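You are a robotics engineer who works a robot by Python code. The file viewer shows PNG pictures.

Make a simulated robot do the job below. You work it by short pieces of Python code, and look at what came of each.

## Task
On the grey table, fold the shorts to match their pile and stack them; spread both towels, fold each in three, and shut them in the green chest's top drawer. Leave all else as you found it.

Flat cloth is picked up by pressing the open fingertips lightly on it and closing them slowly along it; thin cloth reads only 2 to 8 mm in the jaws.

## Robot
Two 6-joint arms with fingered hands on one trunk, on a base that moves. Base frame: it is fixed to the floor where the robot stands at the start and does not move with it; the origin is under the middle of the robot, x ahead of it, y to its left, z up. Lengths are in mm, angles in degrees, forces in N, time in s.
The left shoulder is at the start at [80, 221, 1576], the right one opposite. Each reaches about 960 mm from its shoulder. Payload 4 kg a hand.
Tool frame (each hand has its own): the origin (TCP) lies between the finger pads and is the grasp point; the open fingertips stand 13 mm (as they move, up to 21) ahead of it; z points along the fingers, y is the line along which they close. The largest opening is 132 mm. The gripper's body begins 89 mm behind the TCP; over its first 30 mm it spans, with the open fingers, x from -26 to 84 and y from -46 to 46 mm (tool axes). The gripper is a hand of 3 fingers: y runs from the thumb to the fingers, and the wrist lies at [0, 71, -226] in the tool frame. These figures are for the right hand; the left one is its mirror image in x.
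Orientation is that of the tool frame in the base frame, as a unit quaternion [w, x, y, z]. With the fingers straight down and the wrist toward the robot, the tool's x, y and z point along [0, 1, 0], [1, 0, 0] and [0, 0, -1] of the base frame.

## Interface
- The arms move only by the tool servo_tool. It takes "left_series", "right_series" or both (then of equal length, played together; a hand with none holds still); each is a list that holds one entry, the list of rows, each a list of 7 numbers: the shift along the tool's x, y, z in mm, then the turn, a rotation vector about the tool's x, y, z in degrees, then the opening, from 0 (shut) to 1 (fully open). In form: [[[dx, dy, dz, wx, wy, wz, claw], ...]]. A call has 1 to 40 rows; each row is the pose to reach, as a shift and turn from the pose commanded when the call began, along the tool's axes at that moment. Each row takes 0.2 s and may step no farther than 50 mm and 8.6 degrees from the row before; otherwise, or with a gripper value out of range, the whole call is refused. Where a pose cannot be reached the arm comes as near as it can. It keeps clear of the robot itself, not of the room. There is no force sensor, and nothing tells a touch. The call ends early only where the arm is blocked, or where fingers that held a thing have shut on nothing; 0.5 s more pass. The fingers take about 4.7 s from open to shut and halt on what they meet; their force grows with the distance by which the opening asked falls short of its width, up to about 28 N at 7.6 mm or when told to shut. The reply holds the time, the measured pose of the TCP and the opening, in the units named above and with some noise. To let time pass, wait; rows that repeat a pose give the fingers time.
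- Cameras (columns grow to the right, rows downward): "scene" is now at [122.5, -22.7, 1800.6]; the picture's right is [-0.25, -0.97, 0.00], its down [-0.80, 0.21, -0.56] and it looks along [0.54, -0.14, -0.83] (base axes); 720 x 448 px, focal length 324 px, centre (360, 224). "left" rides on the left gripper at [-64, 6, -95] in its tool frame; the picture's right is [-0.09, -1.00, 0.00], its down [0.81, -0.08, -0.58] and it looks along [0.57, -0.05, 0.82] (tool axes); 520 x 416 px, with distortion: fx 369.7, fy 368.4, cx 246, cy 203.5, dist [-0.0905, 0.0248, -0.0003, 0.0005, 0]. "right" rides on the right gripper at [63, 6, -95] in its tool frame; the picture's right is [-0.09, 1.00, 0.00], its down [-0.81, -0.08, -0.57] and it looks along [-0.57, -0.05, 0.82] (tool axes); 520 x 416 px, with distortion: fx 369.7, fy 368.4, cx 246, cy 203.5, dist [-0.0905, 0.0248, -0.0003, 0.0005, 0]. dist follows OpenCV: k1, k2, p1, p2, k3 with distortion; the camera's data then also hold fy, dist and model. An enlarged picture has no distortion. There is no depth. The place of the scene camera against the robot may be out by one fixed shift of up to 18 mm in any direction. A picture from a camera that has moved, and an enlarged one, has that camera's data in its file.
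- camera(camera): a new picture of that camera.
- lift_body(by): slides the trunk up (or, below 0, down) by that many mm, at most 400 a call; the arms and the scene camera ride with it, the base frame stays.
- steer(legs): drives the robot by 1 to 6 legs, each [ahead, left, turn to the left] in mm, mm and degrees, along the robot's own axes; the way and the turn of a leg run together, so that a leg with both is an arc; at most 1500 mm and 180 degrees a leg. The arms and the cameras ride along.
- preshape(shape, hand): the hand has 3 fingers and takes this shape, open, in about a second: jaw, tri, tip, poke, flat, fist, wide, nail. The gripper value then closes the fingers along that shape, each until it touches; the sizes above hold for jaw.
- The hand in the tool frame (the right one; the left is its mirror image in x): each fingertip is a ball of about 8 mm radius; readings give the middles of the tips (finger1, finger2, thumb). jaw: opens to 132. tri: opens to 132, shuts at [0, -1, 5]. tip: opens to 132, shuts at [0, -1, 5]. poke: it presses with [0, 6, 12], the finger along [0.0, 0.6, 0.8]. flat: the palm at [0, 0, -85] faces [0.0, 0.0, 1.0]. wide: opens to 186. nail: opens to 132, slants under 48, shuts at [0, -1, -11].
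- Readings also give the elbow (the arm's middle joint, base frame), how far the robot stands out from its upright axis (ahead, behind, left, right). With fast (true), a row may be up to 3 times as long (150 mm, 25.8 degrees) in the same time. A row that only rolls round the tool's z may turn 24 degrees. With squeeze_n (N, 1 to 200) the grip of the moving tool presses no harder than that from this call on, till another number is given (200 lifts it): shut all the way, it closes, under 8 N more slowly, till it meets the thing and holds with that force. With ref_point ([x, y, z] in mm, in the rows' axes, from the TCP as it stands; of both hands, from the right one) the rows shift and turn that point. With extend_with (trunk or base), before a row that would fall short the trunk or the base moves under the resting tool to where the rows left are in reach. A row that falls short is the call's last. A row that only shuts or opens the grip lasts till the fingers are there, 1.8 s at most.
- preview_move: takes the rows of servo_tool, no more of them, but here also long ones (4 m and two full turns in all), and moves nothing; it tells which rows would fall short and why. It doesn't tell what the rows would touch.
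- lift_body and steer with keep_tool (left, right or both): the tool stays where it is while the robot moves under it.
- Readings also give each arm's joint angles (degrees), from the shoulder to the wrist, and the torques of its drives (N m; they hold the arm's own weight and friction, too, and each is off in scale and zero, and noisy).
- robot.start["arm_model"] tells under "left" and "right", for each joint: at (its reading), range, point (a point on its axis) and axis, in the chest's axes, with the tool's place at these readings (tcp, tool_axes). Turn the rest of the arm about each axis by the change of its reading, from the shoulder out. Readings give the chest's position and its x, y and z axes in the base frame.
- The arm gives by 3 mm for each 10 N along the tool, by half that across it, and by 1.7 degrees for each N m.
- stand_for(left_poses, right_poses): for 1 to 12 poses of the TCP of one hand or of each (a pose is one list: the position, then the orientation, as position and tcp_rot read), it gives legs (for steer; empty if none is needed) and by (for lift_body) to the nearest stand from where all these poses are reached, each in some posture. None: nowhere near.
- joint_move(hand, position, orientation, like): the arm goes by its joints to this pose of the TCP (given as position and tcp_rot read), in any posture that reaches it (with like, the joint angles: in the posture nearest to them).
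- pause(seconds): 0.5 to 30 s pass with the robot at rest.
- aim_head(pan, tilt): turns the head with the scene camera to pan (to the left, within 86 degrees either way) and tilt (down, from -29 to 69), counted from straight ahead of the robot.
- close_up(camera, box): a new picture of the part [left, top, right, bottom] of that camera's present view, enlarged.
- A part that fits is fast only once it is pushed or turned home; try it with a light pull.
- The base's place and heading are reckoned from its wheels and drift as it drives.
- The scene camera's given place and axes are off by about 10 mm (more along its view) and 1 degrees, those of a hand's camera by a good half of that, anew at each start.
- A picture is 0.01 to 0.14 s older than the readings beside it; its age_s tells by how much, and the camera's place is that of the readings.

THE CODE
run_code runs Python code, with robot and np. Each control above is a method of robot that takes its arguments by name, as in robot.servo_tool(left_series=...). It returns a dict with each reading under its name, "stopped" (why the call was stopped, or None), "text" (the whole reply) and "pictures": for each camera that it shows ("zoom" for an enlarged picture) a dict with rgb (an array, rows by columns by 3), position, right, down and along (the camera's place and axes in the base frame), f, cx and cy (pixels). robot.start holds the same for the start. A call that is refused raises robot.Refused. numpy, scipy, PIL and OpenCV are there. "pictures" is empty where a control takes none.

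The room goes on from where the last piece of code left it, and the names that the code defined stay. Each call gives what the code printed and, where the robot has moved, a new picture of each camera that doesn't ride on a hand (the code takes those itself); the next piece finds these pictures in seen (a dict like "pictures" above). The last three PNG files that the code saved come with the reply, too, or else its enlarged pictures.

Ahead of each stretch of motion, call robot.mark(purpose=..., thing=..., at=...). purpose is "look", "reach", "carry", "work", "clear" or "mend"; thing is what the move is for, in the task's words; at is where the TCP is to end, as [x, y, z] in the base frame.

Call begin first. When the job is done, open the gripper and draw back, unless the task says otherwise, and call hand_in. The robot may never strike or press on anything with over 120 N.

Request:
begin()

```text
The code runs in /workdir/runs/start0.
t: 0.0
left_position: [512.2, 243.4, 875.6]
left_tcp_rot: [0.0, 0.706, 0.708, 0.0]
left_grip_width: 131.9
left_shape: jaw
left_fingertips: [[-12.5, 73.5, 4.8], [12.1, 74.6, 5.8], [0.2, -75.2, 4.1]]
left_joint angles: [2.6, 24.4, 0.0, 46.6, -1.7, -110.8, -2.5]
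left_joint torques: [-0.76, 11.66, 0.29, 5.69, 0.25, -0.6, -0.27]
left_elbow: [269.0, 229.0, 1250.0]
right_position: [531.9, -196.9, 905.2]
right_tcp_rot: [0.0, 0.707, 0.707, -0.001]
right_grip_width: 131.9
right_shape: jaw
right_fingertips: [[12.0, 73.7, 5.1], [-12.5, 73.7, 5.0], [0.2, -75.1, 3.9]]
right_joint angles: [-2.7, 26.1, 0.0, 49.2, 1.8, -115.1, 2.8]
right_joint torques: [-0.06, 11.46, -0.32, 3.65, -0.02, -0.3, 0.15]
right_elbow: [279.0, -212.0, 1256.0]
trunk travel left (down, up): [-829.0, 11.0]
robot x, y, heading: [3.2, -1.4, 0.2]
stands out: [660.0, 290.0, 300.0, 300.0]
chest position: [4.7, 0.2, 1576.2]
chest axes: [[1.0, 0.0, -0.003], [0.0, 1.0, -0.0001], [0.003, 0.0001, 1.0]]
head pan, tilt: [-14.7, 55.6]
at 0 s; pictures: scene
```

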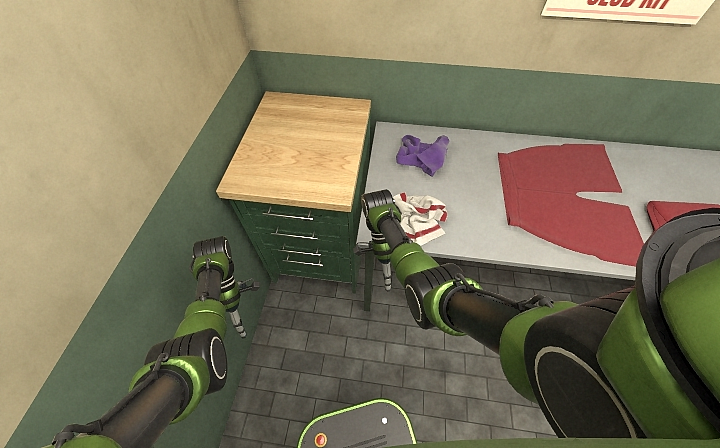

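```python
import numpy as np, json
from PIL import Image
print(robot.start.keys())
print(robot.start['arm_model'])
p=robot.start['pictures']['scene']
print({k:v for k,v in p.items() if k!='rgb'})
r=robot.close_up(camera='scene',box=[340,100,720,300])
print(r['text'])
r2=robot.close_up(camera='scene',box=[200,80,460,300])
```

```text
dict_keys(['stopped', 'text', 't', 'left_position', 'left_tcp_rot', 'left_grip_width', 'left_shape', 'left_fingertips', 'left_joint angles', 'left_joint torques', 'left_elbow', 'right_position', 'right_tcp_rot', 'right_grip_width', 'right_shape', 'right_fingertips', 'right_joint angles', 'right_joint torques', 'right_elbow', 'trunk travel left (down, up)', 'robot x, y, heading', 'stands out', 'chest position', 'chest axes', 'head pan, tilt', 'pictures', 'arm_model'])
{'left': {'at': [2.58, 24.37, 0.0, 46.6, -1.7, -110.81, -2.49], 'range': [[-107.0, 107.0], [-66.0, 124.0], [0.0, 0.0], [2.0, 147.0], [-164.0, 164.0], [-115.0, 115.0], [-172.0, 172.0]], 'point': [[75.0, 220.6, 104.0], [75.3, 220.7, 0.4], [122.0, 222.8, -101.9], [265.4, 229.2, -325.0], [356.6, 233.3, -396.2], [576.5, 243.3, -471.4], [531.8, 243.2, -525.3]], 'axis': [[-0.003, -0.0001, 1.0], [0.0451, -0.999, 0.0], [0.0, 0.0, 0.0], [0.0451, -0.999, 0.0], [-0.9454, -0.0426, 0.3232], [0.0355, -0.999, -0.0281], [0.6388, 0.001, 0.7694]], 'slides': [False, False, False, False, False, False, False], 'tcp': [507.0, 243.2, -697.4], 'tool_axes': [[-0.0021, 1.0, 0.0004], [1.0, 0.0021, 0.0052], [0.0052, 0.0004, -1.0]]}, 'right': {'at': [-2.65, 26.08, 0.0, 49.19, 1.81, -115.13, 2.83], 'range': [[-107.0, 107.0], [-66.0, 124.0], [0.0, 0.0], [2.0, 147.0], [-164.0, 164.0], [-115.0, 115.0], [-172.0, 172.0]], 'point': [[75.0, -221.0, 103.9], [75.3, -221.0, 0.3], [125.0, -218.7, -100.6], [275.0, -211.8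, -319.2], [371.3, -207.3, -383.4], [596.1, -196.9, -441.9], [551.4, -197.0, -495.7]], 'axis': [[0.003, 0.0001, -1.0], [0.0463, -0.9989, 0.0], [0.0, 0.0, 0.0], [0.0463, -0.9989, 0.0], [0.9668, 0.0448, -0.2514], [0.0383, -0.9988, -0.0306], [-0.6392, -0.0009, -0.769]], 'slides': [False, False, False, False, False, False, False], 'tcp': [526.5, -197.1, -667.8], 'tool_axes': [[-0.0003, 1.0, -0.001], [1.0, 0.0003, 0.0046], [0.0046, -0.001, -1.0]]}}
{'position': array([ 122.5,  -22.7, 1800.6]), 'right': array([-2.532e-01, -9.674e-01,  9.000e-04]), 'down': array([-0.8003,  0.2089, -0.5621]), 'along': array([ 0.5436, -0.143 , -0.8271]), 'f': 323.9, 'cx': 360.0, 'cy': 224.0, 'age_s': 0.053}
1.89 times; it has an f, cx and cy of its own
at 0 s; pictures: 002_zoom.png, 003_zoom.png
```

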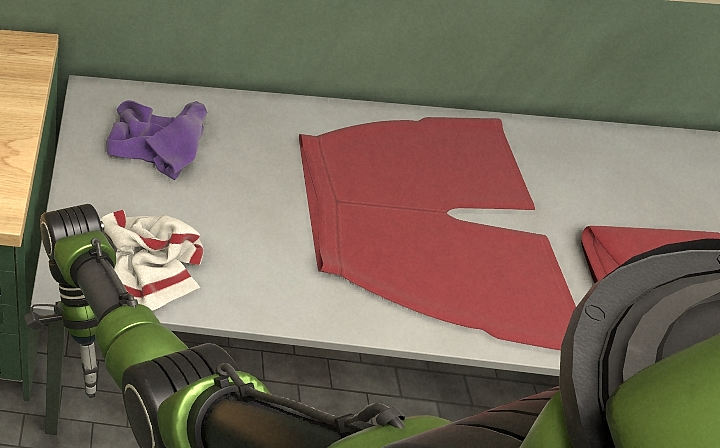

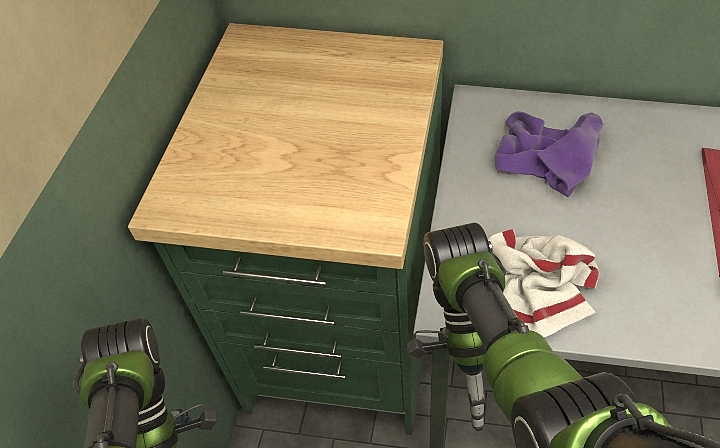

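```python
import cv2
from scipy.spatial.transform import Rotation as Rot
def ray(p,u,v):
    f=p['f']; fy=p.get('fy',f)
    if p.get('dist') is not None and np.any(np.array(p['dist'])!=0):
        K=np.array([[f,0,p['cx']],[0,fy,p['cy']],[0,0,1.]])
        x,y=cv2.undistortPoints(np.array([[[u,v]]],float),K,np.array(p['dist'],float))[0,0]
    else:
        x=(u-p['cx'])/f; y=(v-p['cy'])/fy
    d=np.array(p['along'])+x*np.array(p['right'])+y*np.array(p['down'])
    return np.array(p['position'],float),d/np.linalg.norm(d)
def onz(p,u,v,z):
    o,d=ray(p,u,v); return o+d*(z-o[2])/d[2]
def proj(p,P):
    P=np.atleast_2d(np.array(P,float))-np.array(p['position'])
    c=np.stack([P@np.array(p['right']),P@np.array(p['down']),P@np.array(p['along'])],1)
    x=c[:,0]/c[:,2]; y=c[:,1]/c[:,2]
    if p.get('dist') is not None:
        k1,k2,p1,p2,k3=p['dist']; r2=x*x+y*y; s=1+k1*r2+k2*r2**2+k3*r2**3
        x,y=x*s+2*p1*x*y+p2*(r2+2*x*x), y*s+p1*(r2+2*y*y)+2*p2*x*y
    return np.stack([p['cx']+p['f']*x,p['cy']+p.get('fy',p['f'])*y],1)
def tri(obs):
    A=np.zeros((3,3)); b=np.zeros(3); rs=[]
    for p,u,v in obs:
        o,d=ray(p,u,v); M=np.eye(3)-np.outer(d,d); A+=M; b+=M@o; rs.append((o,M))
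    X=np.linalg.solve(A,b)
    return X,[round(float(np.linalg.norm(M@(X-o))),1) for o,M in rs]
def save(p,name,scale=1):
    im=Image.fromarray(np.array(p['rgb'] if isinstance(p,dict) else p).astype(np.uint8))
    if scale!=1: im=im.resize((int(im.width*scale),int(im.height*scale)),Image.LANCZOS)
    im.save(name)
def cam(c): return robot.camera(camera=c)['pictures'][c]
def zoom(c,box): return robot.close_up(camera=c,box=[int(b) for b in box])['pictures']['zoom']
np.set_printoptions(precision=1,suppress=True,linewidth=150)
S0=robot.start['pictures']['scene']
L0=cam('left'); R0=cam('right')
save(L0,'l.png'); save(R0,'r.png')
print({k:v for k,v in R0.items() if k!='rgb'})
for z in (700,750,800):
  print(z,[onz(S0,*q,z) for q in [(376,122),(357,243),(640,278),(716,148),(500,153),(508,224),(604,144),(621,192),(629,206),(643,265),(647,202)]])
print([onz(S0,*q,0) for q in [(367,310),(354,292),(275,278)]])
```

```text
{'position': array([ 537.5, -133.3,  999.6]), 'right': array([ 1. , -0.1, -0. ]), 'down': array([-0.1, -0.8,  0.6]), 'along': array([-0.1, -0.6, -0.8]), 'f': 369.7, 'cx': 246.0, 'cy': 203.5, 'fy': 368.4, 'dist': array([-0.1,  0. , -0. ,  0. ,  0. ]), 'model': 'radial', 'age_s': 0.027}
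700 [array([1448.4, -457.1,  700. ]), array([ 761. , -178.5,  700. ]), array([  351.3, -1152.5,   700. ]), array([  840.8, -2012.8,   700. ]), array([1076.2, -972.2,  700. ]), array([ 692.2, -801.6,  700. ]), array([ 1003.7, -1500.7,   700. ]), array([  720.2, -1369.4,   700. ]), array([  645.4, -1348.8,   700. ]), array([  393.6, -1202.2,   700. ]), array([  644.2, -1439.3,   700. ])]
750 [array([1388.2, -437.4,  750. ]), array([ 732. , -171.5,  750. ]), array([  340.9, -1101.2,   750. ]), array([  808.2, -1922.4,   750. ]), array([1032.9, -929.1,  750. ]), array([ 666.3, -766.2,  750. ]), array([  963.7, -1433.5,   750. ]), array([  693.1, -1308.2,   750. ]), array([  621.7, -1288.6,   750. ]), array([  381.3, -1148.6,   750. ]), array([  620.5, -1374.9,   750. ])]
800 [array([1327.9, -417.6,  800. ]), array([ 703. , -164.4,  800. ]), array([  330.5, -1049.9,   800. ]), array([  775.6, -1832. ,   800. ]), array([ 989.5, -886. ,  800. ]), array([ 640.4, -730.8,  800. ]), array([  923.6, -1366.4,   800. ]), array([  665.9, -1247. ,   800. ]), array([  597.9, -1228.3,   800. ]), array([  369., -1095.,   800.]), array([  596.8, -1310.6,   800. ])]
[array([ 723.1, -222.7,    0. ]), array([ 847. , -177.4,    0. ]), array([1054.3,  262.1,    0. ])]
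at 0 s; pictures: l.png, r.png
```

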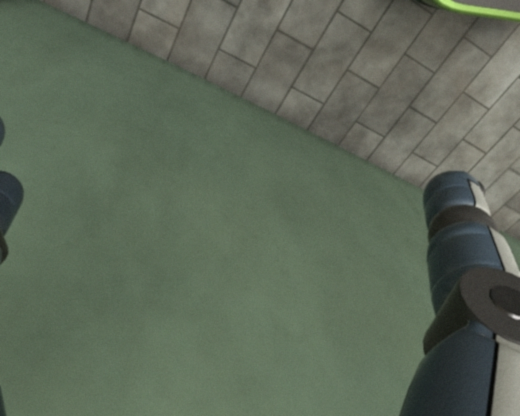

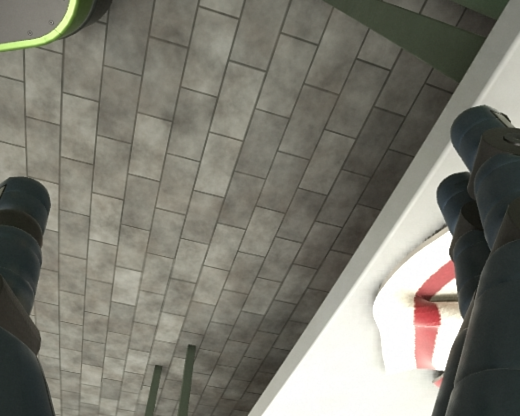

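```python
robot.mark(purpose='look',thing='shorts and their pile on the grey table',at=[532,-197,905])
r=robot.aim_head(pan=-55,tilt=42)
print(r['text'])
S1=cam('scene')
print({k:v for k,v in S1.items() if k!='rgb'})
```

```text
t: 1.5
left_position: [512.5, 243.8, 875.6]
left_tcp_rot: [-0.001, 0.706, 0.708, -0.001]
left_grip_width: 131.9
left_shape: jaw
left_fingertips: [[-12.5, 73.5, 4.8], [12.1, 74.6, 5.8], [0.2, -75.2, 4.1]]
left_joint angles: [2.6, 24.5, 0.0, 46.4, -1.7, -110.8, -2.5]
left_joint torques: [-0.73, 11.65, 0.31, 5.88, 0.27, -0.62, -0.25]
left_elbow: [270.0, 230.0, 1251.0]
right_position: [532.0, -197.1, 905.2]
right_tcp_rot: [0.0, 0.707, 0.707, -0.001]
right_grip_width: 131.9
right_shape: jaw
right_fingertips: [[12.0, 73.7, 5.1], [-12.5, 73.7, 5.0], [0.2, -75.1, 3.9]]
right_joint angles: [-2.6, 26.2, 0.0, 49.0, 1.8, -115.1, 2.8]
right_joint torques: [0.54, 11.66, -0.58, 4.27, 0.03, -0.33, 0.17]
right_elbow: [279.0, -212.0, 1257.0]
trunk travel left (down, up): [-829.0, 11.0]
robot x, y, heading: [3.2, -1.4, 0.2]
stands out: [660.0, 290.0, 300.0, 300.0]
chest position: [4.7, 0.2, 1576.2]
chest axes: [[1.0, 0.0, -0.003], [0.0, 1.0, -0.0001], [0.003, 0.0001, 1.0]]
head pan, tilt: [-55.0, 42.0]
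{'position': array([  97.5,  -88.4, 1824.3]), 'right': array([-0.8, -0.6,  0. ]), 'down': array([-0.4,  0.5, -0.7]), 'along': array([ 0.4, -0.6, -0.7]), 'f': 323.9, 'cx': 360.0, 'cy': 224.0, 'age_s': 0.025}
at 1 s; pictures: scene
```

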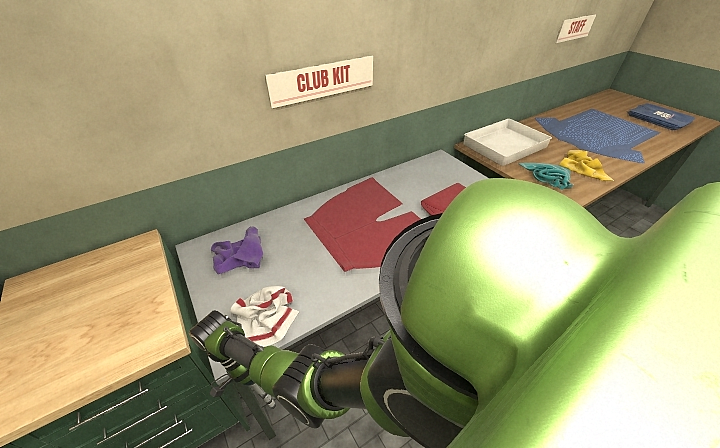

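```python
for z in (740,760,780): print(z,onz(S1,441,150,z),onz(S1,175,245,z),onz(S0,376,122,z))
print('base front',[onz(S0,370,400,z) for z in (200,300,400)])
def leg_to(cur,tgt):
    # constant-twist leg from cur (x,y,h) to tgt
    th=np.radians(tgt[2]-cur[2]); h=np.radians(cur[2])+th/2
    d=np.array(tgt[:2])-np.array(cur[:2])
    k=1 if abs(th)<1e-6 else (th/2)/np.sin(th/2)
    return [float(k*(d[0]*np.cos(h)+d[1]*np.sin(h))),float(k*(-d[0]*np.sin(h)+d[1]*np.cos(h))),float(tgt[2]-cur[2])]
H=np.radians(-22.8); N=np.array([np.cos(H),np.sin(H)]); T=np.array([-np.sin(H),np.cos(H)])
tg=280*N-740*T
lg=leg_to([3.2,-1.4,0.2],[tg[0],tg[1],-22.8]); print(tg,lg)
e=tg+530*N-197*T
robot.mark(purpose='reach',thing='shorts',at=[float(e[0]),float(e[1]),905])
r=robot.steer(legs=[lg]); print(r['text'])
r=robot.aim_head(pan=-8,tilt=52)
S2=cam('scene')
```

```text
740 [  763.9 -1988.3   740. ] [1402.6 -457.4  740. ] [1400.2 -441.3  740. ]
760 [  751.6 -1953.2   760. ] [1378.5 -450.5  760. ] [1376.1 -433.4  760. ]
780 [  739.3 -1918.2   780. ] [1354.5 -443.7  780. ] [1352.  -425.5  780. ]
base front [array([ 265.1, -106.6,  200. ]), array([ 256.2, -101.3,  300. ]), array([247.3, -96.1, 400. ])]
[ -28.6 -790.7] [124.26703843119274, -785.4848187045084, -23.0]
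t: 6.5
left_position: [533.1, -765.7, 875.6]
left_tcp_rot: [-0.001, 0.83, 0.558, -0.001]
left_grip_width: 131.9
left_shape: jaw
left_fingertips: [[-12.5, 73.5, 4.8], [12.1, 74.6, 5.8], [0.2, -75.2, 4.1]]
left_joint angles: [2.6, 24.5, 0.0, 46.5, -1.7, -110.8, -2.5]
left_joint torques: [-0.73, 11.19, 0.35, 6.0, 0.26, -0.69, -0.24]
left_elbow: [303.0, -686.0, 1251.0]
right_position: [384.2, -1180.6, 905.0]
right_tcp_rot: [-0.001, 0.83, 0.557, 0.0]
right_grip_width: 131.9
right_shape: jaw
right_fingertips: [[12.0, 73.7, 5.1], [-12.5, 73.7, 5.0], [0.2, -75.1, 3.9]]
right_joint angles: [-2.6, 26.2, 0.0, 49.0, 1.8, -115.1, 2.8]
right_joint torques: [0.04, 10.97, -0.61, 4.46, -0.07, -0.4, 0.1]
right_elbow: [145.0, -1098.0, 1257.0]
trunk travel left (down, up): [-829.0, 11.0]
robot x, y, heading: [-29.9, -794.7, -22.0]
stands out: [660.0, 290.0, 300.0, 300.0]
chest position: [-28.7, -798.0, 1576.2]
chest axes: [[0.925, -0.3799, -0.0032], [0.3799, 0.925, 0.0004], [0.0029, -0.0016, 1.0]]
head pan, tilt: [-55.0, 42.0]
at 8 s; pictures: scene
```

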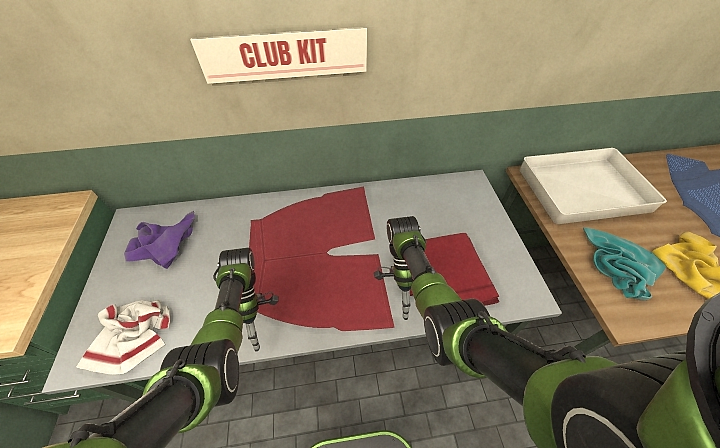

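```python
print(r['text'])
Z1=zoom('scene',[400,215,530,320]); save(Z1,'z1.png')
Z2=zoom('scene',[230,175,430,340]); save(Z2,'z2.png')
R1=cam('right'); save(R1,'r.png',1.5)
print(tri([(S0,376,122),(S1,175,245),(S2,116,209)]))
print(tri([(S0,604,144),(S1,372,177),(S2,364,187)]))
print(tri([(S0,621,192),(S1,402,203),(S2,375,239)]))
print(tri([(S0,500,153),(S1,304,218),(S2,250,221)]))
print(tri([(S0,371,100),(S1,157,230),(S2,93,191)]))
```

```text
t: 8.0
left_position: [532.9, -765.1, 875.5]
left_tcp_rot: [-0.001, 0.83, 0.558, -0.001]
left_grip_width: 131.9
left_shape: jaw
left_fingertips: [[-12.5, 73.5, 4.8], [12.1, 74.6, 5.8], [0.2, -75.2, 4.1]]
left_joint angles: [2.6, 24.4, 0.0, 46.5, -1.7, -110.8, -2.5]
left_joint torques: [-0.79, 11.83, 0.3, 5.63, 0.26, -0.6, -0.27]
left_elbow: [303.0, -686.0, 1251.0]
right_position: [384.0, -1180.0, 905.2]
right_tcp_rot: [0.0, 0.83, 0.557, -0.001]
right_grip_width: 131.9
right_shape: jaw
right_fingertips: [[12.0, 73.7, 5.1], [-12.5, 73.7, 5.0], [0.2, -75.1, 3.9]]
right_joint angles: [-2.6, 26.2, 0.0, 49.0, 1.8, -115.1, 2.8]
right_joint torques: [-0.33, 11.78, -0.66, 3.95, 0.0, -0.35, 0.16]
right_elbow: [145.0, -1097.0, 1257.0]
trunk travel left (down, up): [-829.0, 11.0]
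robot x, y, heading: [-29.9, -794.6, -22.0]
stands out: [660.0, 290.0, 300.0, 300.0]
chest position: [-28.8, -797.2, 1576.1]
chest axes: [[0.925, -0.3798, -0.003], [0.3798, 0.9251, -0.0001], [0.0028, -0.0011, 1.0]]
head pan, tilt: [-8.1, 52.0]
(array([1340.4, -430.6,  789.9]), [8.6, 9.3, 1.3])
(array([  918.8, -1370.3,   801.8]), [6.4, 7.1, 0.8])
(array([  669.8, -1270.8,   790. ]), [8.5, 9.1, 0.8])
(array([ 983.4, -885.6,  807.1]), [4.9, 5.3, 0.6])
(array([1361.6, -406.2,  893.7]), [7.4, 6.2, 3.5])
at 8 s; pictures: z1.png, z2.png, r.png
```

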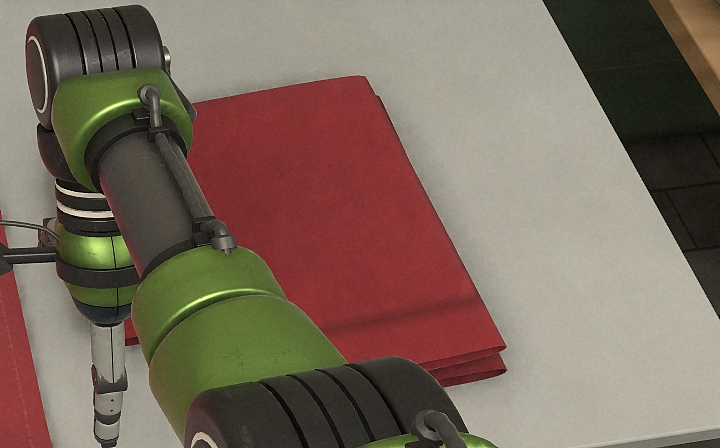

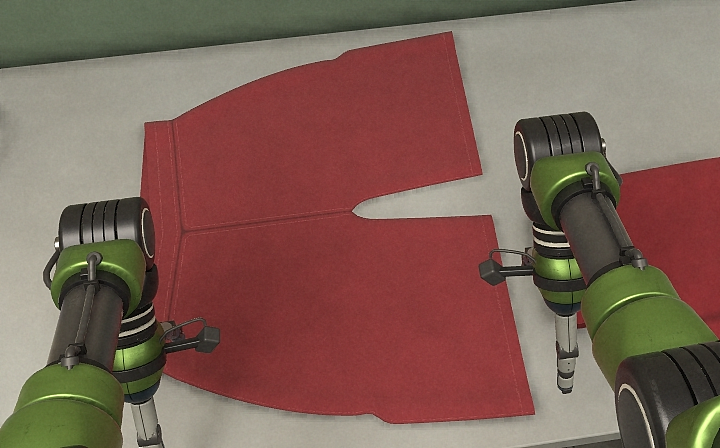

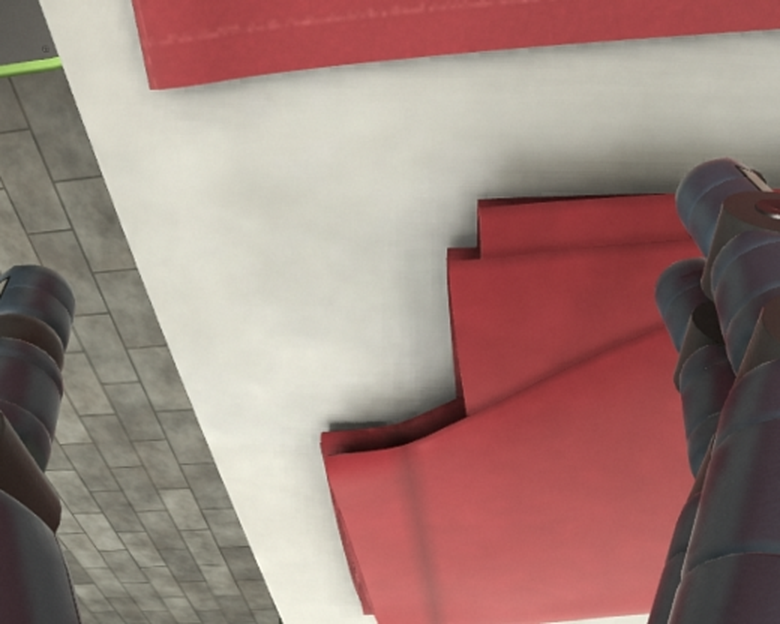

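```python
ZT=795
for nm,q in dict(fl=(43,393),bl=(116,209),br=(484,170),fr=(562,314)).items(): print(nm,onz(S2,*q,ZT))
a=onz(S2,43,393,ZT); b=onz(S2,562,314,ZT); d=a-b; print(np.degrees(np.arctan2(d[1],d[0]))-90,np.linalg.norm(d))
a=onz(S2,116,209,ZT); b=onz(S2,484,170,ZT); d=a-b; print(np.degrees(np.arctan2(d[1],d[0]))-90,np.linalg.norm(d))
Z3=zoom('right',[190,100,470,416]); save(Z3,'z3.png',1.5)
Z4=zoom('right',[190,260,350,416]); save(Z4,'z4.png',1.5)
c=S0; 
Z5=zoom('scene',[440,225,510,312]); save(Z5,'z5.png',1.5)
```

```text
fl [ 691.3 -181.9  795. ]
bl [1332.3 -432.4  795. ]
br [  741.6 -1898.7   795. ]
fr [  106.7 -1634.5   795. ]
-21.922811911914565 1565.8199349482118
-21.943087465309446 1580.7505463078712
at 8 s; pictures: z3.png, z4.png, z5.png
```

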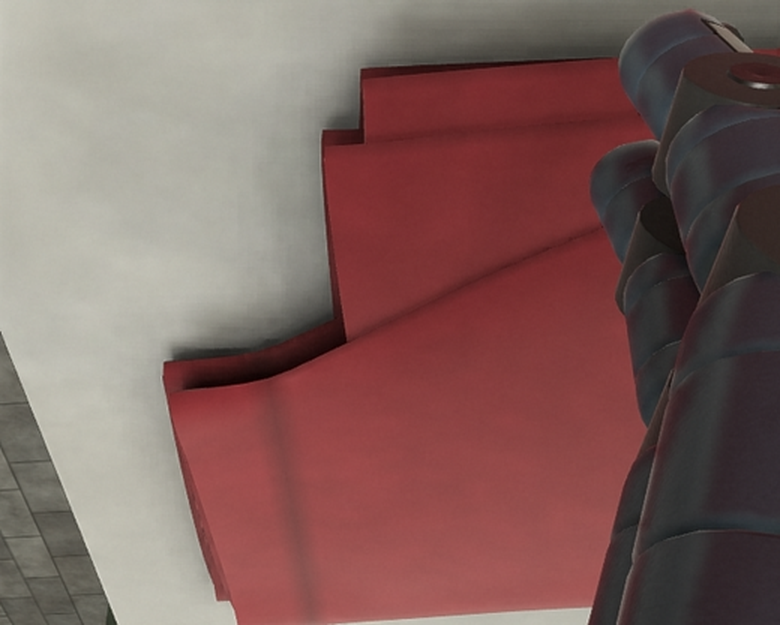

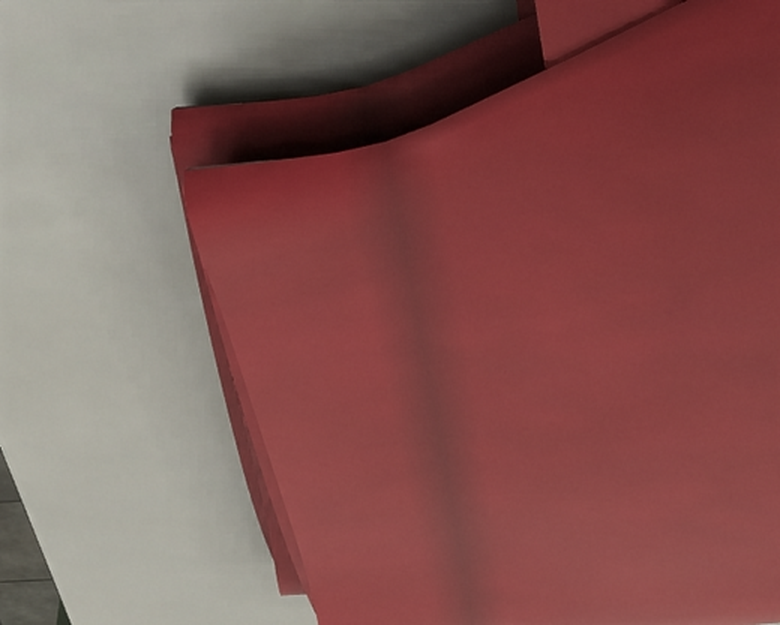

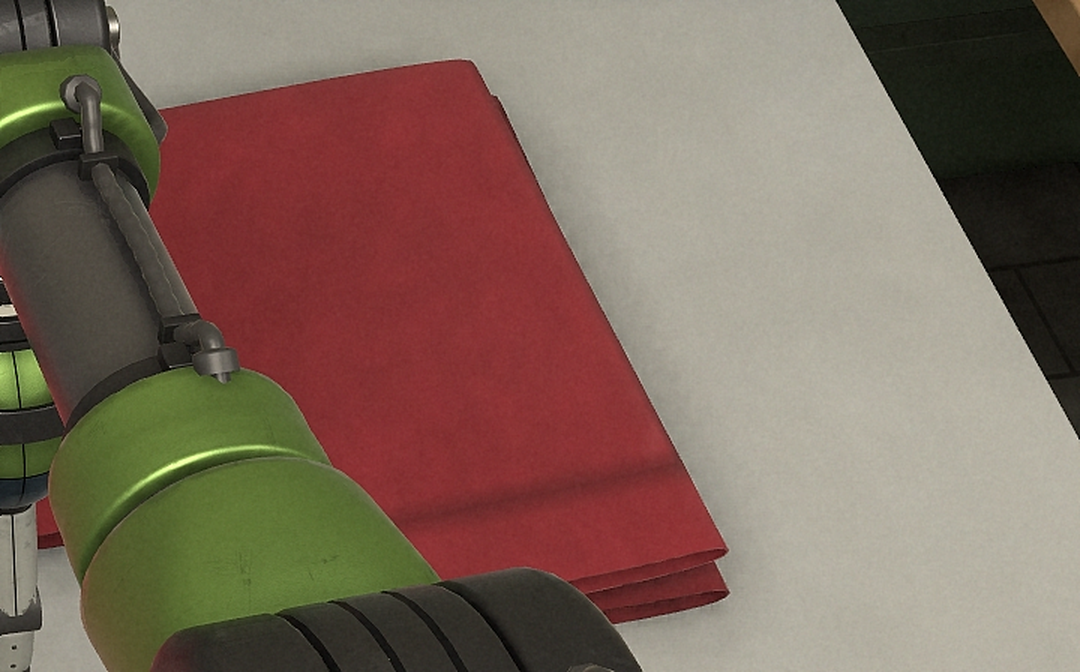

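```python
TH=-21.93; O=np.array([691.3,-181.9])
def Rz(a):
    a=np.radians(a); return np.array([[np.cos(a),-np.sin(a),0],[np.sin(a),np.cos(a),0],[0,0,1]])
def B(p):
    p=np.array(p,float); return p@Rz(TH).T+np.array([O[0],O[1],0])
def Tb(p):
    p=np.array(p,float); return (p-np.array([O[0],O[1],0]))@Rz(TH)
def pt(p,u,v,z=None): return Tb(onz(p,u,v,ZT if z is None else z))
def ortho(p,x0,x1,y0,y1,z=None,s=1.0,grid=50):
    z=ZT if z is None else z
    xs=x1-np.arange(int((x1-x0)*s))/s; ys=y1-np.arange(int((y1-y0)*s))/s
    XX,YY=np.meshgrid(xs,ys,indexing='ij')
    P=B(np.stack([XX.ravel(),YY.ravel(),np.full(XX.size,z)],1))
    uv=proj(p,P)
    Pc=P-np.array(p['position']); dep=Pc@np.array(p['along']); 
    bad=(dep<=0)|(dep/np.linalg.norm(Pc,axis=1)<0.55)
    uv[bad]=-100
    uv=uv.reshape(*XX.shape,2).astype(np.float32)
    im=cv2.remap(np.ascontiguousarray(p['rgb']).astype(np.uint8),uv[...,0]-0.5,uv[...,1]-0.5,cv2.INTER_CUBIC)
    if grid:
        ov=im.copy()
        for x in np.arange(np.ceil(x0/grid)*grid,x1+1,grid):
            r_=int(round((x1-x)*s)); cv2.line(ov,(0,r_),(im.shape[1],r_),(0,255,255),1)
        for y in np.arange(np.ceil(y0/grid)*grid,y1+1,grid):
            c_=int(round((y1-y)*s)); cv2.line(ov,(c_,0),(c_,im.shape[0]),(0,255,255),1)
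        im=cv2.addWeighted(ov,0.25,im,0.75,0)
        for x in np.arange(np.ceil(x0/grid)*grid,x1+1,grid):
            cv2.putText(im,str(int(x)),(2,int((x1-x)*s)-2),0,0.38,(0,0,255),1,cv2.LINE_AA)
        for y in np.arange(np.ceil(y0/grid)*grid,y1+1,grid if grid*s>=50 else 2*grid):
            cv2.putText(im,str(int(y)),(int((y1-y)*s)+1,12),0,0.38,(0,0,255),1,cv2.LINE_AA)
    return im
save(ortho(S2,-50,750,-1620,50,s=0.8),'o1.png')
a=ortho(R1,0,500,-1480,-1080,z=ZT+20,s=1.2); b=ortho(S0,0,500,-1480,-1080,z=ZT+20,s=1.2); c=ortho(Z1,0,500,-1480,-1080,z=ZT+20,s=1.2)
save(np.hstack([a,b,c]),'o2.png')
save(ortho(Z2,0,720,-1150,-480,s=1.2),'o3.png')
print(Tb([-29.9,-794.6,0]))
print(tri([(R1,150/1.5,90/1.5),(Z2,535,414)]))
print(tri([(Z4,186/1.5,170/1.5),(Z1,350,390)]))
```

```text
[-440.2 -837.7    0. ]
(array([  336.4, -1128.8,   831.4]), [0.4, 0.4])
(array([  279.8, -1353.8,   796.9]), [18.6, 18.6])
at 8 s; pictures: o1.png, o2.png, o3.png
```

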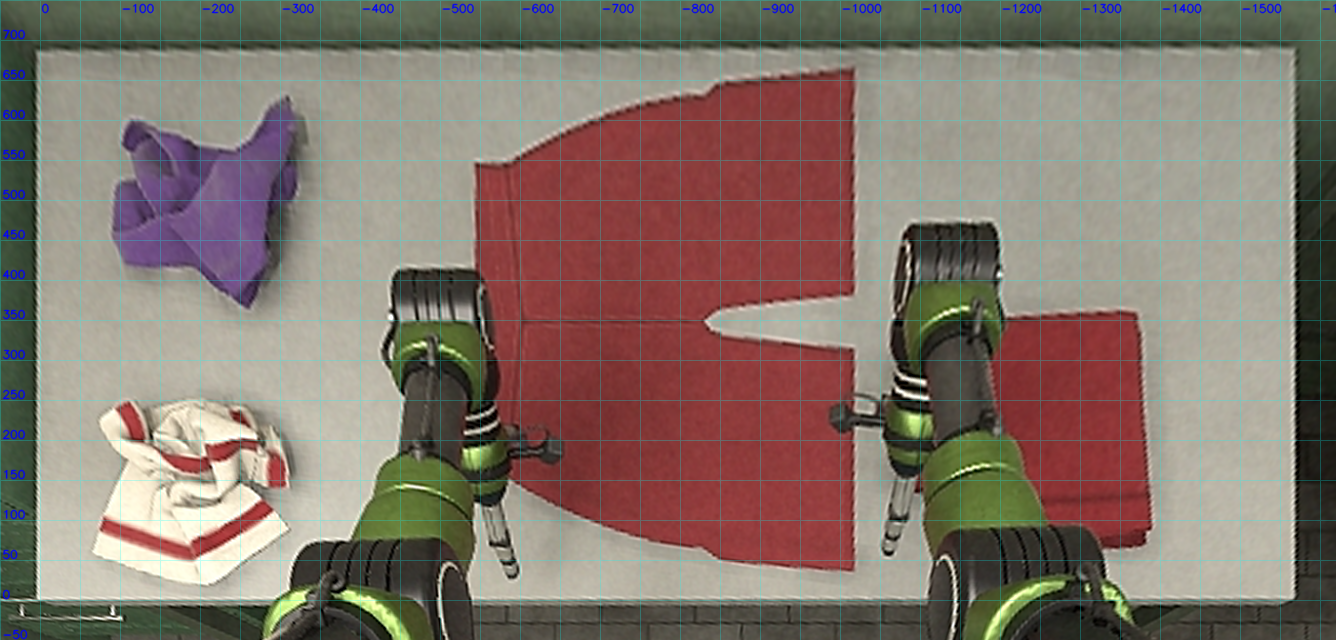

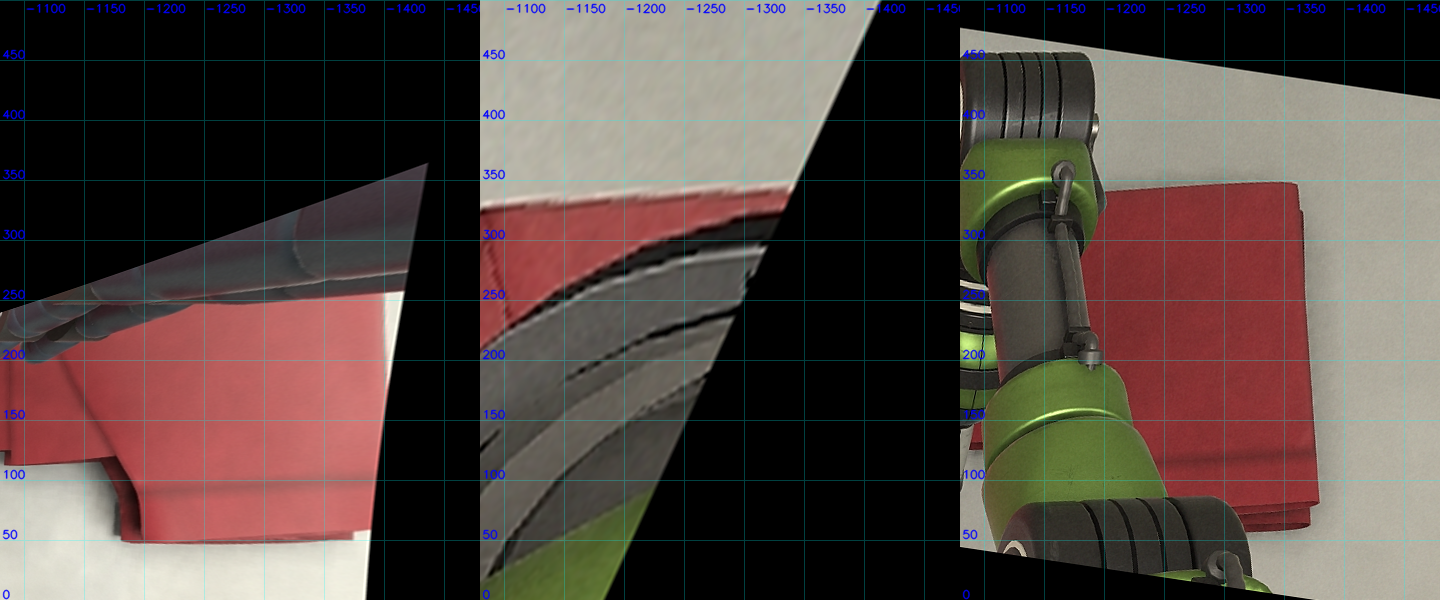

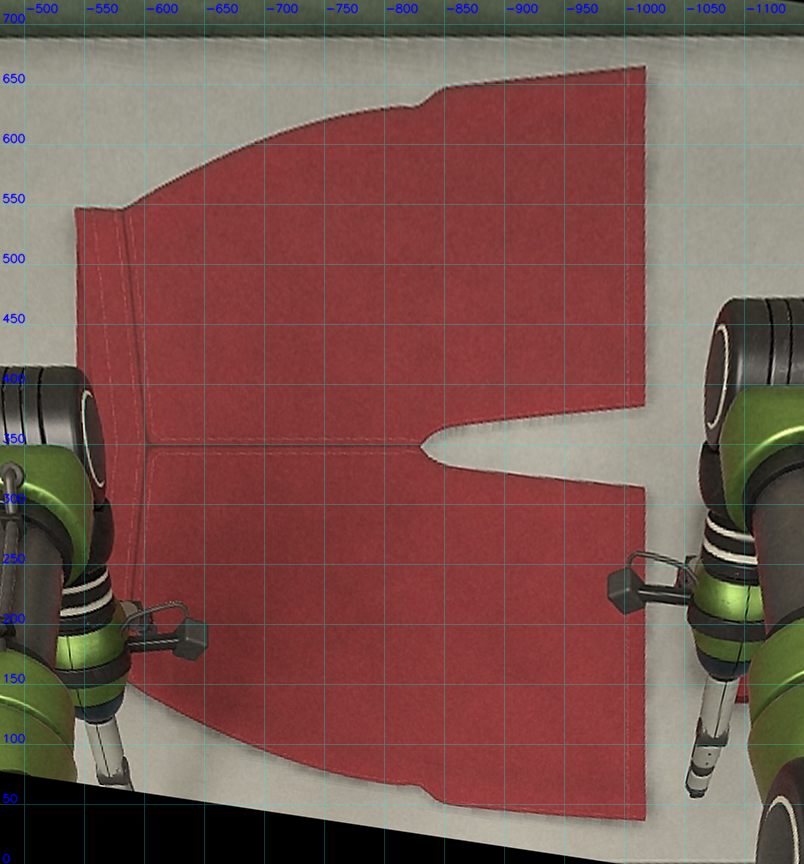

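```python
from scipy.optimize import least_squares
from scipy.spatial.transform import Slerp
AM=robot.start['arm_model']
def fk(h,q,allp=False):
    m=AM[h]; R=np.eye(3); t=np.zeros(3); pts=[]
    for i in range(7):
        p=np.array(m['point'][i]); a=np.array(m['axis'][i]); pts.append(R@p+t)
        if i==2: continue
        Ri=Rot.from_rotvec(a/np.linalg.norm(a)*np.radians(q[i]-m['at'][i])).as_matrix()
        t=t+R@(p-Ri@p); R=R@Ri
    P=R@np.array(m['tcp'])+t; Q=R@np.array(m['tool_axes']).T
    return (P,Q,pts) if allp else (P,Q)
IDX=[0,1,3,4,5,6]
def ik(h,P,Q,q0):
    rg=np.array(AM[h]['range'])[IDX]
    def f(x):
        q=np.zeros(7); q[IDX]=x; p,R=fk(h,q)
        return np.r_[p-P,Rot.from_matrix(R@Q.T).as_rotvec()*300]
    x0=np.clip(np.array(q0,float)[IDX],rg[:,0]+.01,rg[:,1]-.01)
    s=least_squares(f,x0,bounds=(rg[:,0],rg[:,1]),max_nfev=60)
    q=np.zeros(7); q[IDX]=s.x
    return q,float(np.linalg.norm(s.fun))
RD=np.array([[0,1,0],[1,0,0],[0,0,-1.]])
def ori(yaw=0,tx=0,ty=0):
    # table-frame orientation: yaw about z from default; fingers lean tx toward +X, ty toward +Y
    v=np.radians(np.array([ty,-tx,0.]))
    return Rot.from_rotvec(v).as_matrix()@Rz(yaw)@RD
def chk(h,poses,stand,q0=None,n=4,verbose=True):
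    # stand=(X,Y,heading rel. table,chest z); follows the poses continuously
    q=np.array(q0 if q0 is not None else ST[h+'_joint angles'],float); Rs=Rz(stand[2]); c=np.array([stand[0],stand[1],stand[3]])
    p0,R0=fk(h,q); out=[]
    for P,Q in poses:
        P1=Rs.T@(np.array(P,float)-c); Q1=Rs.T@Q
        sl=Slerp([0,1],Rot.from_matrix([R0,Q1])); em=0
        for s in np.linspace(0,1,n+1)[1:]:
            q,e=ik(h,p0+(P1-p0)*s,sl(s).as_matrix(),q); em=max(em,e)
        p0,R0=P1,Q1
        pts=fk(h,q,True)[2]
        out.append((q,e,em))
        if verbose: print(h,np.array(P),'q',q[IDX].round(0),'err %.1f/%.1f'%(e,em),'elbow',(Rs@pts[3]+c).round(0),'wrist',(Rs@pts[5]+c).round(0))
    return out
ST=r
for stand in [(-200,-790,0,1250),(-200,-790,0,1180)]:
  print(stand)
  chk('right',[((400,-1000,920),ori(45,15)),((635,-1000,810),ori(90,25)),((350,-1000,1050),ori(90,0)),((60,-1000,820),ori(90,-25))],stand)
  chk('left',[((400,-560,920),ori(-45,15)),((520,-560,810),ori(-90,10)),((350,-560,970),ori(-90,0)),((170,-560,820),ori(-90,-25))],stand)
```

```text
(-200, -790, 0, 1250)
right [  400 -1000   920] q [  -4.   22.  101.  -35. -115.  -60.] err 128.8/128.8 elbow [  49. -998.  916.] wrist [ 358. -975. 1068.]
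right [  635 -1000   810] q [ -7.  55.  32. -45. -74. -66.] err 0.0/58.9 elbow [ 202. -971. 1067.] wrist [ 540. -929. 1014.]
right [  350 -1000  1050] q [ -11.   33.  111.  -62. -115. -129.] err 118.3/118.3 elbow [ 108. -965.  957.] wrist [ 334. -920. 1212.]
right [   60 -1000   820] q [  -3.  -23.  136.  -43. -115. -118.] err 112.3/137.8 elbow [ -238. -1017.   891.] wrist [  92. -999.  988.]
left [ 400 -560  920] q [  -2.   22.  101.  -36. -115.  -63.] err 124.0/124.0 elbow [  51. -576.  917.] wrist [ 358. -587. 1071.]
left [ 520 -560  810] q [ -6.  39.  65. -41. -97. -88.] err 0.0/75.8 elbow [ 142. -596.  985.] wrist [ 481. -631. 1032.]
left [ 350 -560  970] q [  -7.   26.  110.  -53. -115. -121.] err 81.5/81.5 elbow [  72. -593.  930.] wrist [ 336. -626. 1149.]
left [ 170 -560  820] q [  -4.   -3.  117.  -48. -115. -123.] err 104.6/104.6 elbow [-103. -571.  874.] wrist [ 224. -591.  981.]
(-200, -790, 0, 1180)
right [  400 -1000   920] q [  -5.   84.    2.  -27. -115.  -44.] err 162.4/162.4 elbow [ 250. -975. 1178.] wrist [ 587. -943. 1116.]
right [  635 -1000   810] q [ -7.  75.   2. -47. -70. -60.] err 23.7/123.1 elbow [ 245. -964. 1124.] wrist [ 568. -923. 1013.]
right [  350 -1000  1050] q [  -8.   96.    2.  -43. -115.  -99.] err 187.0/187.0 elbow [ 240. -962. 1260.] wrist [ 581. -916. 1273.]
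right [   60 -1000   820] q [ -12.   55.    2.  -36. -115.  -92.] err 313.8/313.8 elbow [ 196. -942.  995.] wrist [ 455. -886.  775.]
left [ 400 -560  920] q [  -2.   25.  105.  -41. -115.  -69.] err 159.2/159.2 elbow [  67. -577.  856.] wrist [ 352. -589. 1049.]
left [ 520 -560  810] q [  -6.   42.   72.  -42. -104.  -95.] err 0.0/110.3 elbow [ 154. -598.  929.] wrist [ 481. -631. 1032.]
left [ 350 -560  970] q [  -8.   32.  111.  -60. -115. -129.] err 109.2/109.2 elbow [ 104. -603.  883.] wrist [ 335. -638. 1136.]
left [ 170 -560  820] q [  -3.   -1.  125.  -54. -115. -133.] err 140.1/140.1 elbow [ -94. -571.  805.] wrist [ 211. -588.  963.]
at 8 s; pictures: none, as the robot has not moved
```

```python
def wrap(a): return (a+180)%360-180
GEO={}
for h in ('left','right'):
    q=np.zeros(7); P,Q,pts=fk(h,q,True)
    # axes at zero
    R=np.eye(3); ax=[]
    for i in range(7):
        a=np.array(AM[h]['axis'][i]); ax.append(R@a)
        if i!=2: R=R@Rot.from_rotvec(a/np.linalg.norm(a)*np.radians(-AM[h]['at'][i])).as_matrix()
    GEO[h]=dict(P=P,Q=Q,pts=pts,ax=ax,w=Q.T@(pts[5]-P))
    print(h,[p.round(0) for p in pts],[a.round(2).tolist() for a in ax],GEO[h]['w'])
```

```text
left [array([ 75., 221., 104.]), array([ 75., 221.,   0.]), array([  76.,  221., -112.]), array([ 114.,  221., -375.]), array([  77.,  221., -484.]), array([  78.,  221., -717.]), array([  78.,  221., -787.])] [[-0.0, -0.0, 1.0], [0.0, -1.0, -0.0], [0.0, 0.0, 0.0], [0.0, -1.0, -0.0], [-0.0, -0.0, 1.0], [0.0, -1.0, -0.0], [-0.0, -0.0, 1.0]] [   0.    70.7 -225.6]
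right [array([  75., -221.,  104.]), array([  75., -221.,    0.]), array([  76., -221., -112.]), array([ 114., -221., -375.]), array([  77., -221., -484.]), array([  77., -221., -717.]), array([  78., -221., -787.])] [[0.0, 0.0, -1.0], [0.0, -1.0, -0.0], [0.0, 0.0, 0.0], [0.0, -1.0, -0.0], [0.0, 0.0, -1.0], [0.0, -1.0, -0.0], [0.0, 0.0, -1.0]] [  -0.    70.6 -225.6]
at 8 s; pictures: none, as the robot has not moved
```

```python
def Ry(a):
    a=np.radians(a); return np.array([[np.cos(a),0,np.sin(a)],[0,1,0],[-np.sin(a),0,np.cos(a)]])
U=np.array([39.,-375.]); F=np.array([-37.,-342.]); LU=np.linalg.norm(U); LF=np.linalg.norm(F)
aU=np.degrees(np.arctan2(U[0],-U[1])); aF=np.degrees(np.arctan2(F[0],-F[1]))
def aik(h,P,Q,flip=False):
    # chest frame; returns q(6), margin (deg, <0 = out), elbow, wrist
    g=GEO[h]; sg=1 if h=='left' else -1
    W=P+Q@g['w']; d=W-np.array([75,221*sg,0.])
    a1=np.degrees(np.arctan2(d[1],d[0])); r_=np.hypot(d[0],d[1])
    if abs(a1)>107: a1=wrap(a1+180); r_=-r_
    D=np.hypot(r_,d[2]); c=(D*D-LU*LU-LF*LF)/(2*LU*LF)
    if abs(c)>1: return None,-(D-LU-LF if c>0 else 99),None,W
    b=np.degrees(np.arccos(c)); q4=b+aU-aF
    up=np.degrees(np.arctan2(r_,-d[2]))-np.degrees(np.arctan2(LF*np.sin(np.radians(b)),LU+LF*c))
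    q2=up-aU
    M=(Rz(a1)@Ry(-(q2+q4))).T@Q@g['Q'].T   # = Rz(a5) Ry(-q6) Rz(a7)
    be=np.degrees(np.arccos(np.clip(M[2,2],-1,1))); a5=np.degrees(np.arctan2(M[1,2],M[0,2])); a7=np.degrees(np.arctan2(M[2,1],-M[2,0]))
    q6=-be
    if flip: q6=be; a5=wrap(a5+180); a7=wrap(a7+180)
    q=np.array([a1*sg,q2,q4,a5*sg,q6,a7*sg])
    rg=np.array(AM[h]['range'])[IDX]
    mg=np.minimum(q-rg[:,0],rg[:,1]-q); mg[2]=min(147-q4,b)
    E=np.array([75,221*sg,0.])+Rz(a1)@np.array([LU*np.sin(np.radians(up)),0,-LU*np.cos(np.radians(up))])
    return q,float(mg.min()),E,W
for h in ('left','right'):
    P,Q=fk(h,ST[h+'_joint angles']); print(aik(h,P,Q)[:2],ST[h+'_joint angles'])
def bands(h,Q,z,cz,dy=0,m=3):
    sg=1 if h=='left' else -1; out=[]
    for fl in (False,True):
        ok=[x for x in range(150,1100,10) if aik(h,np.array([x,221*sg+dy,z-cz]),Q,fl)[1]>m]
        segs=[]
        for x in ok:
            if segs and x==segs[-1][1]+10: segs[-1][1]=x
            else: segs.append([x,x])
        out.append(segs)
    return out
for cz in (1580,1480,1400,1300):
  for yaw,tx in [(0,0),(0,20),(45,0),(90,0),(90,25),(90,-20),(135,0),(150,0),(170,20)]:
    print(cz,yaw,tx,[ (z,bands('right',ori(yaw,tx),z,cz)[0]) for z in (810,950,1100,1250)])
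```

```text
(array([   2.6,   24.5,   46.5,   -1.7, -110.9,   -2.5]), 4.121128104310216) [2.6, 24.4, 0.0, 46.5, -1.7, -110.8, -2.5]
(array([  -2.6,   26.3,   49. ,    1.8, -115.2,    2.8]), -0.16091241986563887) [-2.6, 26.2, 0.0, 49.0, 1.8, -115.1, 2.8]
1580 0 0 [(810, [[150, 470]]), (950, [[590, 600]]), (1100, []), (1250, [])]
1580 0 20 [(810, [[150, 570]]), (950, [[150, 340], [520, 680]]), (1100, [[740, 760]]), (1250, [[800, 800]])]
1580 45 0 [(810, [[150, 490]]), (950, [[570, 610]]), (1100, []), (1250, [])]
1580 90 0 [(810, [[150, 540]]), (950, [[150, 660]]), (1100, [[550, 740]]), (1250, [[720, 780]])]
1580 90 25 [(810, [[160, 610]]), (950, [[180, 740]]), (1100, [[260, 830]]), (1250, [[560, 870]])]
1580 90 -20 [(810, [[150, 440]]), (950, [[350, 580]]), (1100, [[620, 660]]), (1250, [])]
1580 135 0 [(810, [[150, 590]]), (950, [[150, 710]]), (1100, [[270, 790]]), (1250, [[490, 830]])]
1580 150 0 [(810, [[150, 600]]), (950, [[150, 730]]), (1100, [[290, 800]]), (1250, [[420, 840]])]
1580 170 20 [(810, [[180, 640]]), (950, [[160, 780]]), (1100, [[270, 870]]), (1250, [[660, 920]])]
1480 0 0 [(810, [[550, 570]]), (950, []), (1100, []), (1250, [])]
1480 0 20 [(810, [[150, 660]]), (950, [[150, 160], [700, 740]]), (1100, [[790, 790]]), (1250, [])]
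1480 45 0 [(810, [[490, 590]]), (950, [[670, 670]]), (1100, []), (1250, [])]
1480 90 0 [(810, [[150, 630]]), (950, [[390, 720]]), (1100, [[680, 770]]), (1250, [[760, 790]])]
1480 90 25 [(810, [[160, 710]]), (950, [[210, 800]]), (1100, [[400, 860]]), (1250, [[690, 880]])]
1480 90 -20 [(810, [[150, 540]]), (950, [[570, 640]]), (1100, [[690, 690]]), (1250, [])]
1480 135 0 [(810, [[150, 690]]), (950, [[150, 770]]), (1100, [[380, 820]]), (1250, [[630, 840]])]
1480 150 0 [(810, [[150, 700]]), (950, [[150, 780]]), (1100, [[390, 830]]), (1250, [[610, 850]])]
1480 170 20 [(810, [[160, 750]]), (950, [[220, 850]]), (1100, [[450, 910]]), (1250, [[810, 930]])]
1400 0 0 [(810, []), (950, []), (1100, []), (1250, [])]
1400 0 20 [(810, [[150, 240], [620, 710]]), (950, [[760, 770]]), (1100, []), (1250, [])]
1400 45 0 [(810, [[620, 640]]), (950, []), (1100, []), (1250, [])]
1400 90 0 [(810, [[150, 690]]), (950, [[600, 750]]), (1100, [[730, 780]]), (1250, [[780, 780]])]
1400 90 25 [(810, [[200, 770]]), (950, [[320, 840]]), (1100, [[610, 880]]), (1250, [[750, 880]])]
1400 90 -20 [(810, [[480, 600]]), (950, [[650, 670]]), (1100, []), (1250, [])]
1400 135 0 [(810, [[150, 740]]), (950, [[320, 800]]), (1100, [[550, 840]]), (1250, [[690, 830]])]
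1400 150 0 [(810, [[150, 750]]), (950, [[330, 820]]), (1100, [[500, 850]]), (1250, [[670, 850]])]
1400 170 20 [(810, [[190, 810]]), (950, [[360, 880]]), (1100, [[730, 920]]), (1250, [[860, 930]])]
1300 0 0 [(810, []), (950, []), (1100, []), (1250, [])]
1300 0 20 [(810, [[730, 760]]), (950, []), (1100, []), (1250, [])]
1300 45 0 [(810, [[690, 690]]), (950, []), (1100, []), (1250, [])]
1300 90 0 [(810, [[530, 740]]), (950, [[700, 780]]), (1100, [[770, 790]]), (1250, [[770, 770]])]
1300 90 25 [(810, [[230, 820]]), (950, [[510, 870]]), (1100, [[720, 880]]), (1250, [[790, 870]])]
1300 90 -20 [(810, [[610, 650]]), (950, [[700, 700]]), (1100, []), (1250, [])]
1300 135 0 [(810, [[250, 790]]), (950, [[430, 830]]), (1100, [[660, 840]]), (1250, [[730, 820]])]
1300 150 0 [(810, [[270, 800]]), (950, [[410, 840]]), (1100, [[630, 850]]), (1250, [[710, 830]])]
1300 170 20 [(810, [[230, 870]]), (950, [[470, 910]]), (1100, [[830, 930]]), (1250, [[890, 920]])]
at 8 s; pictures: none, as the robot has not moved
```

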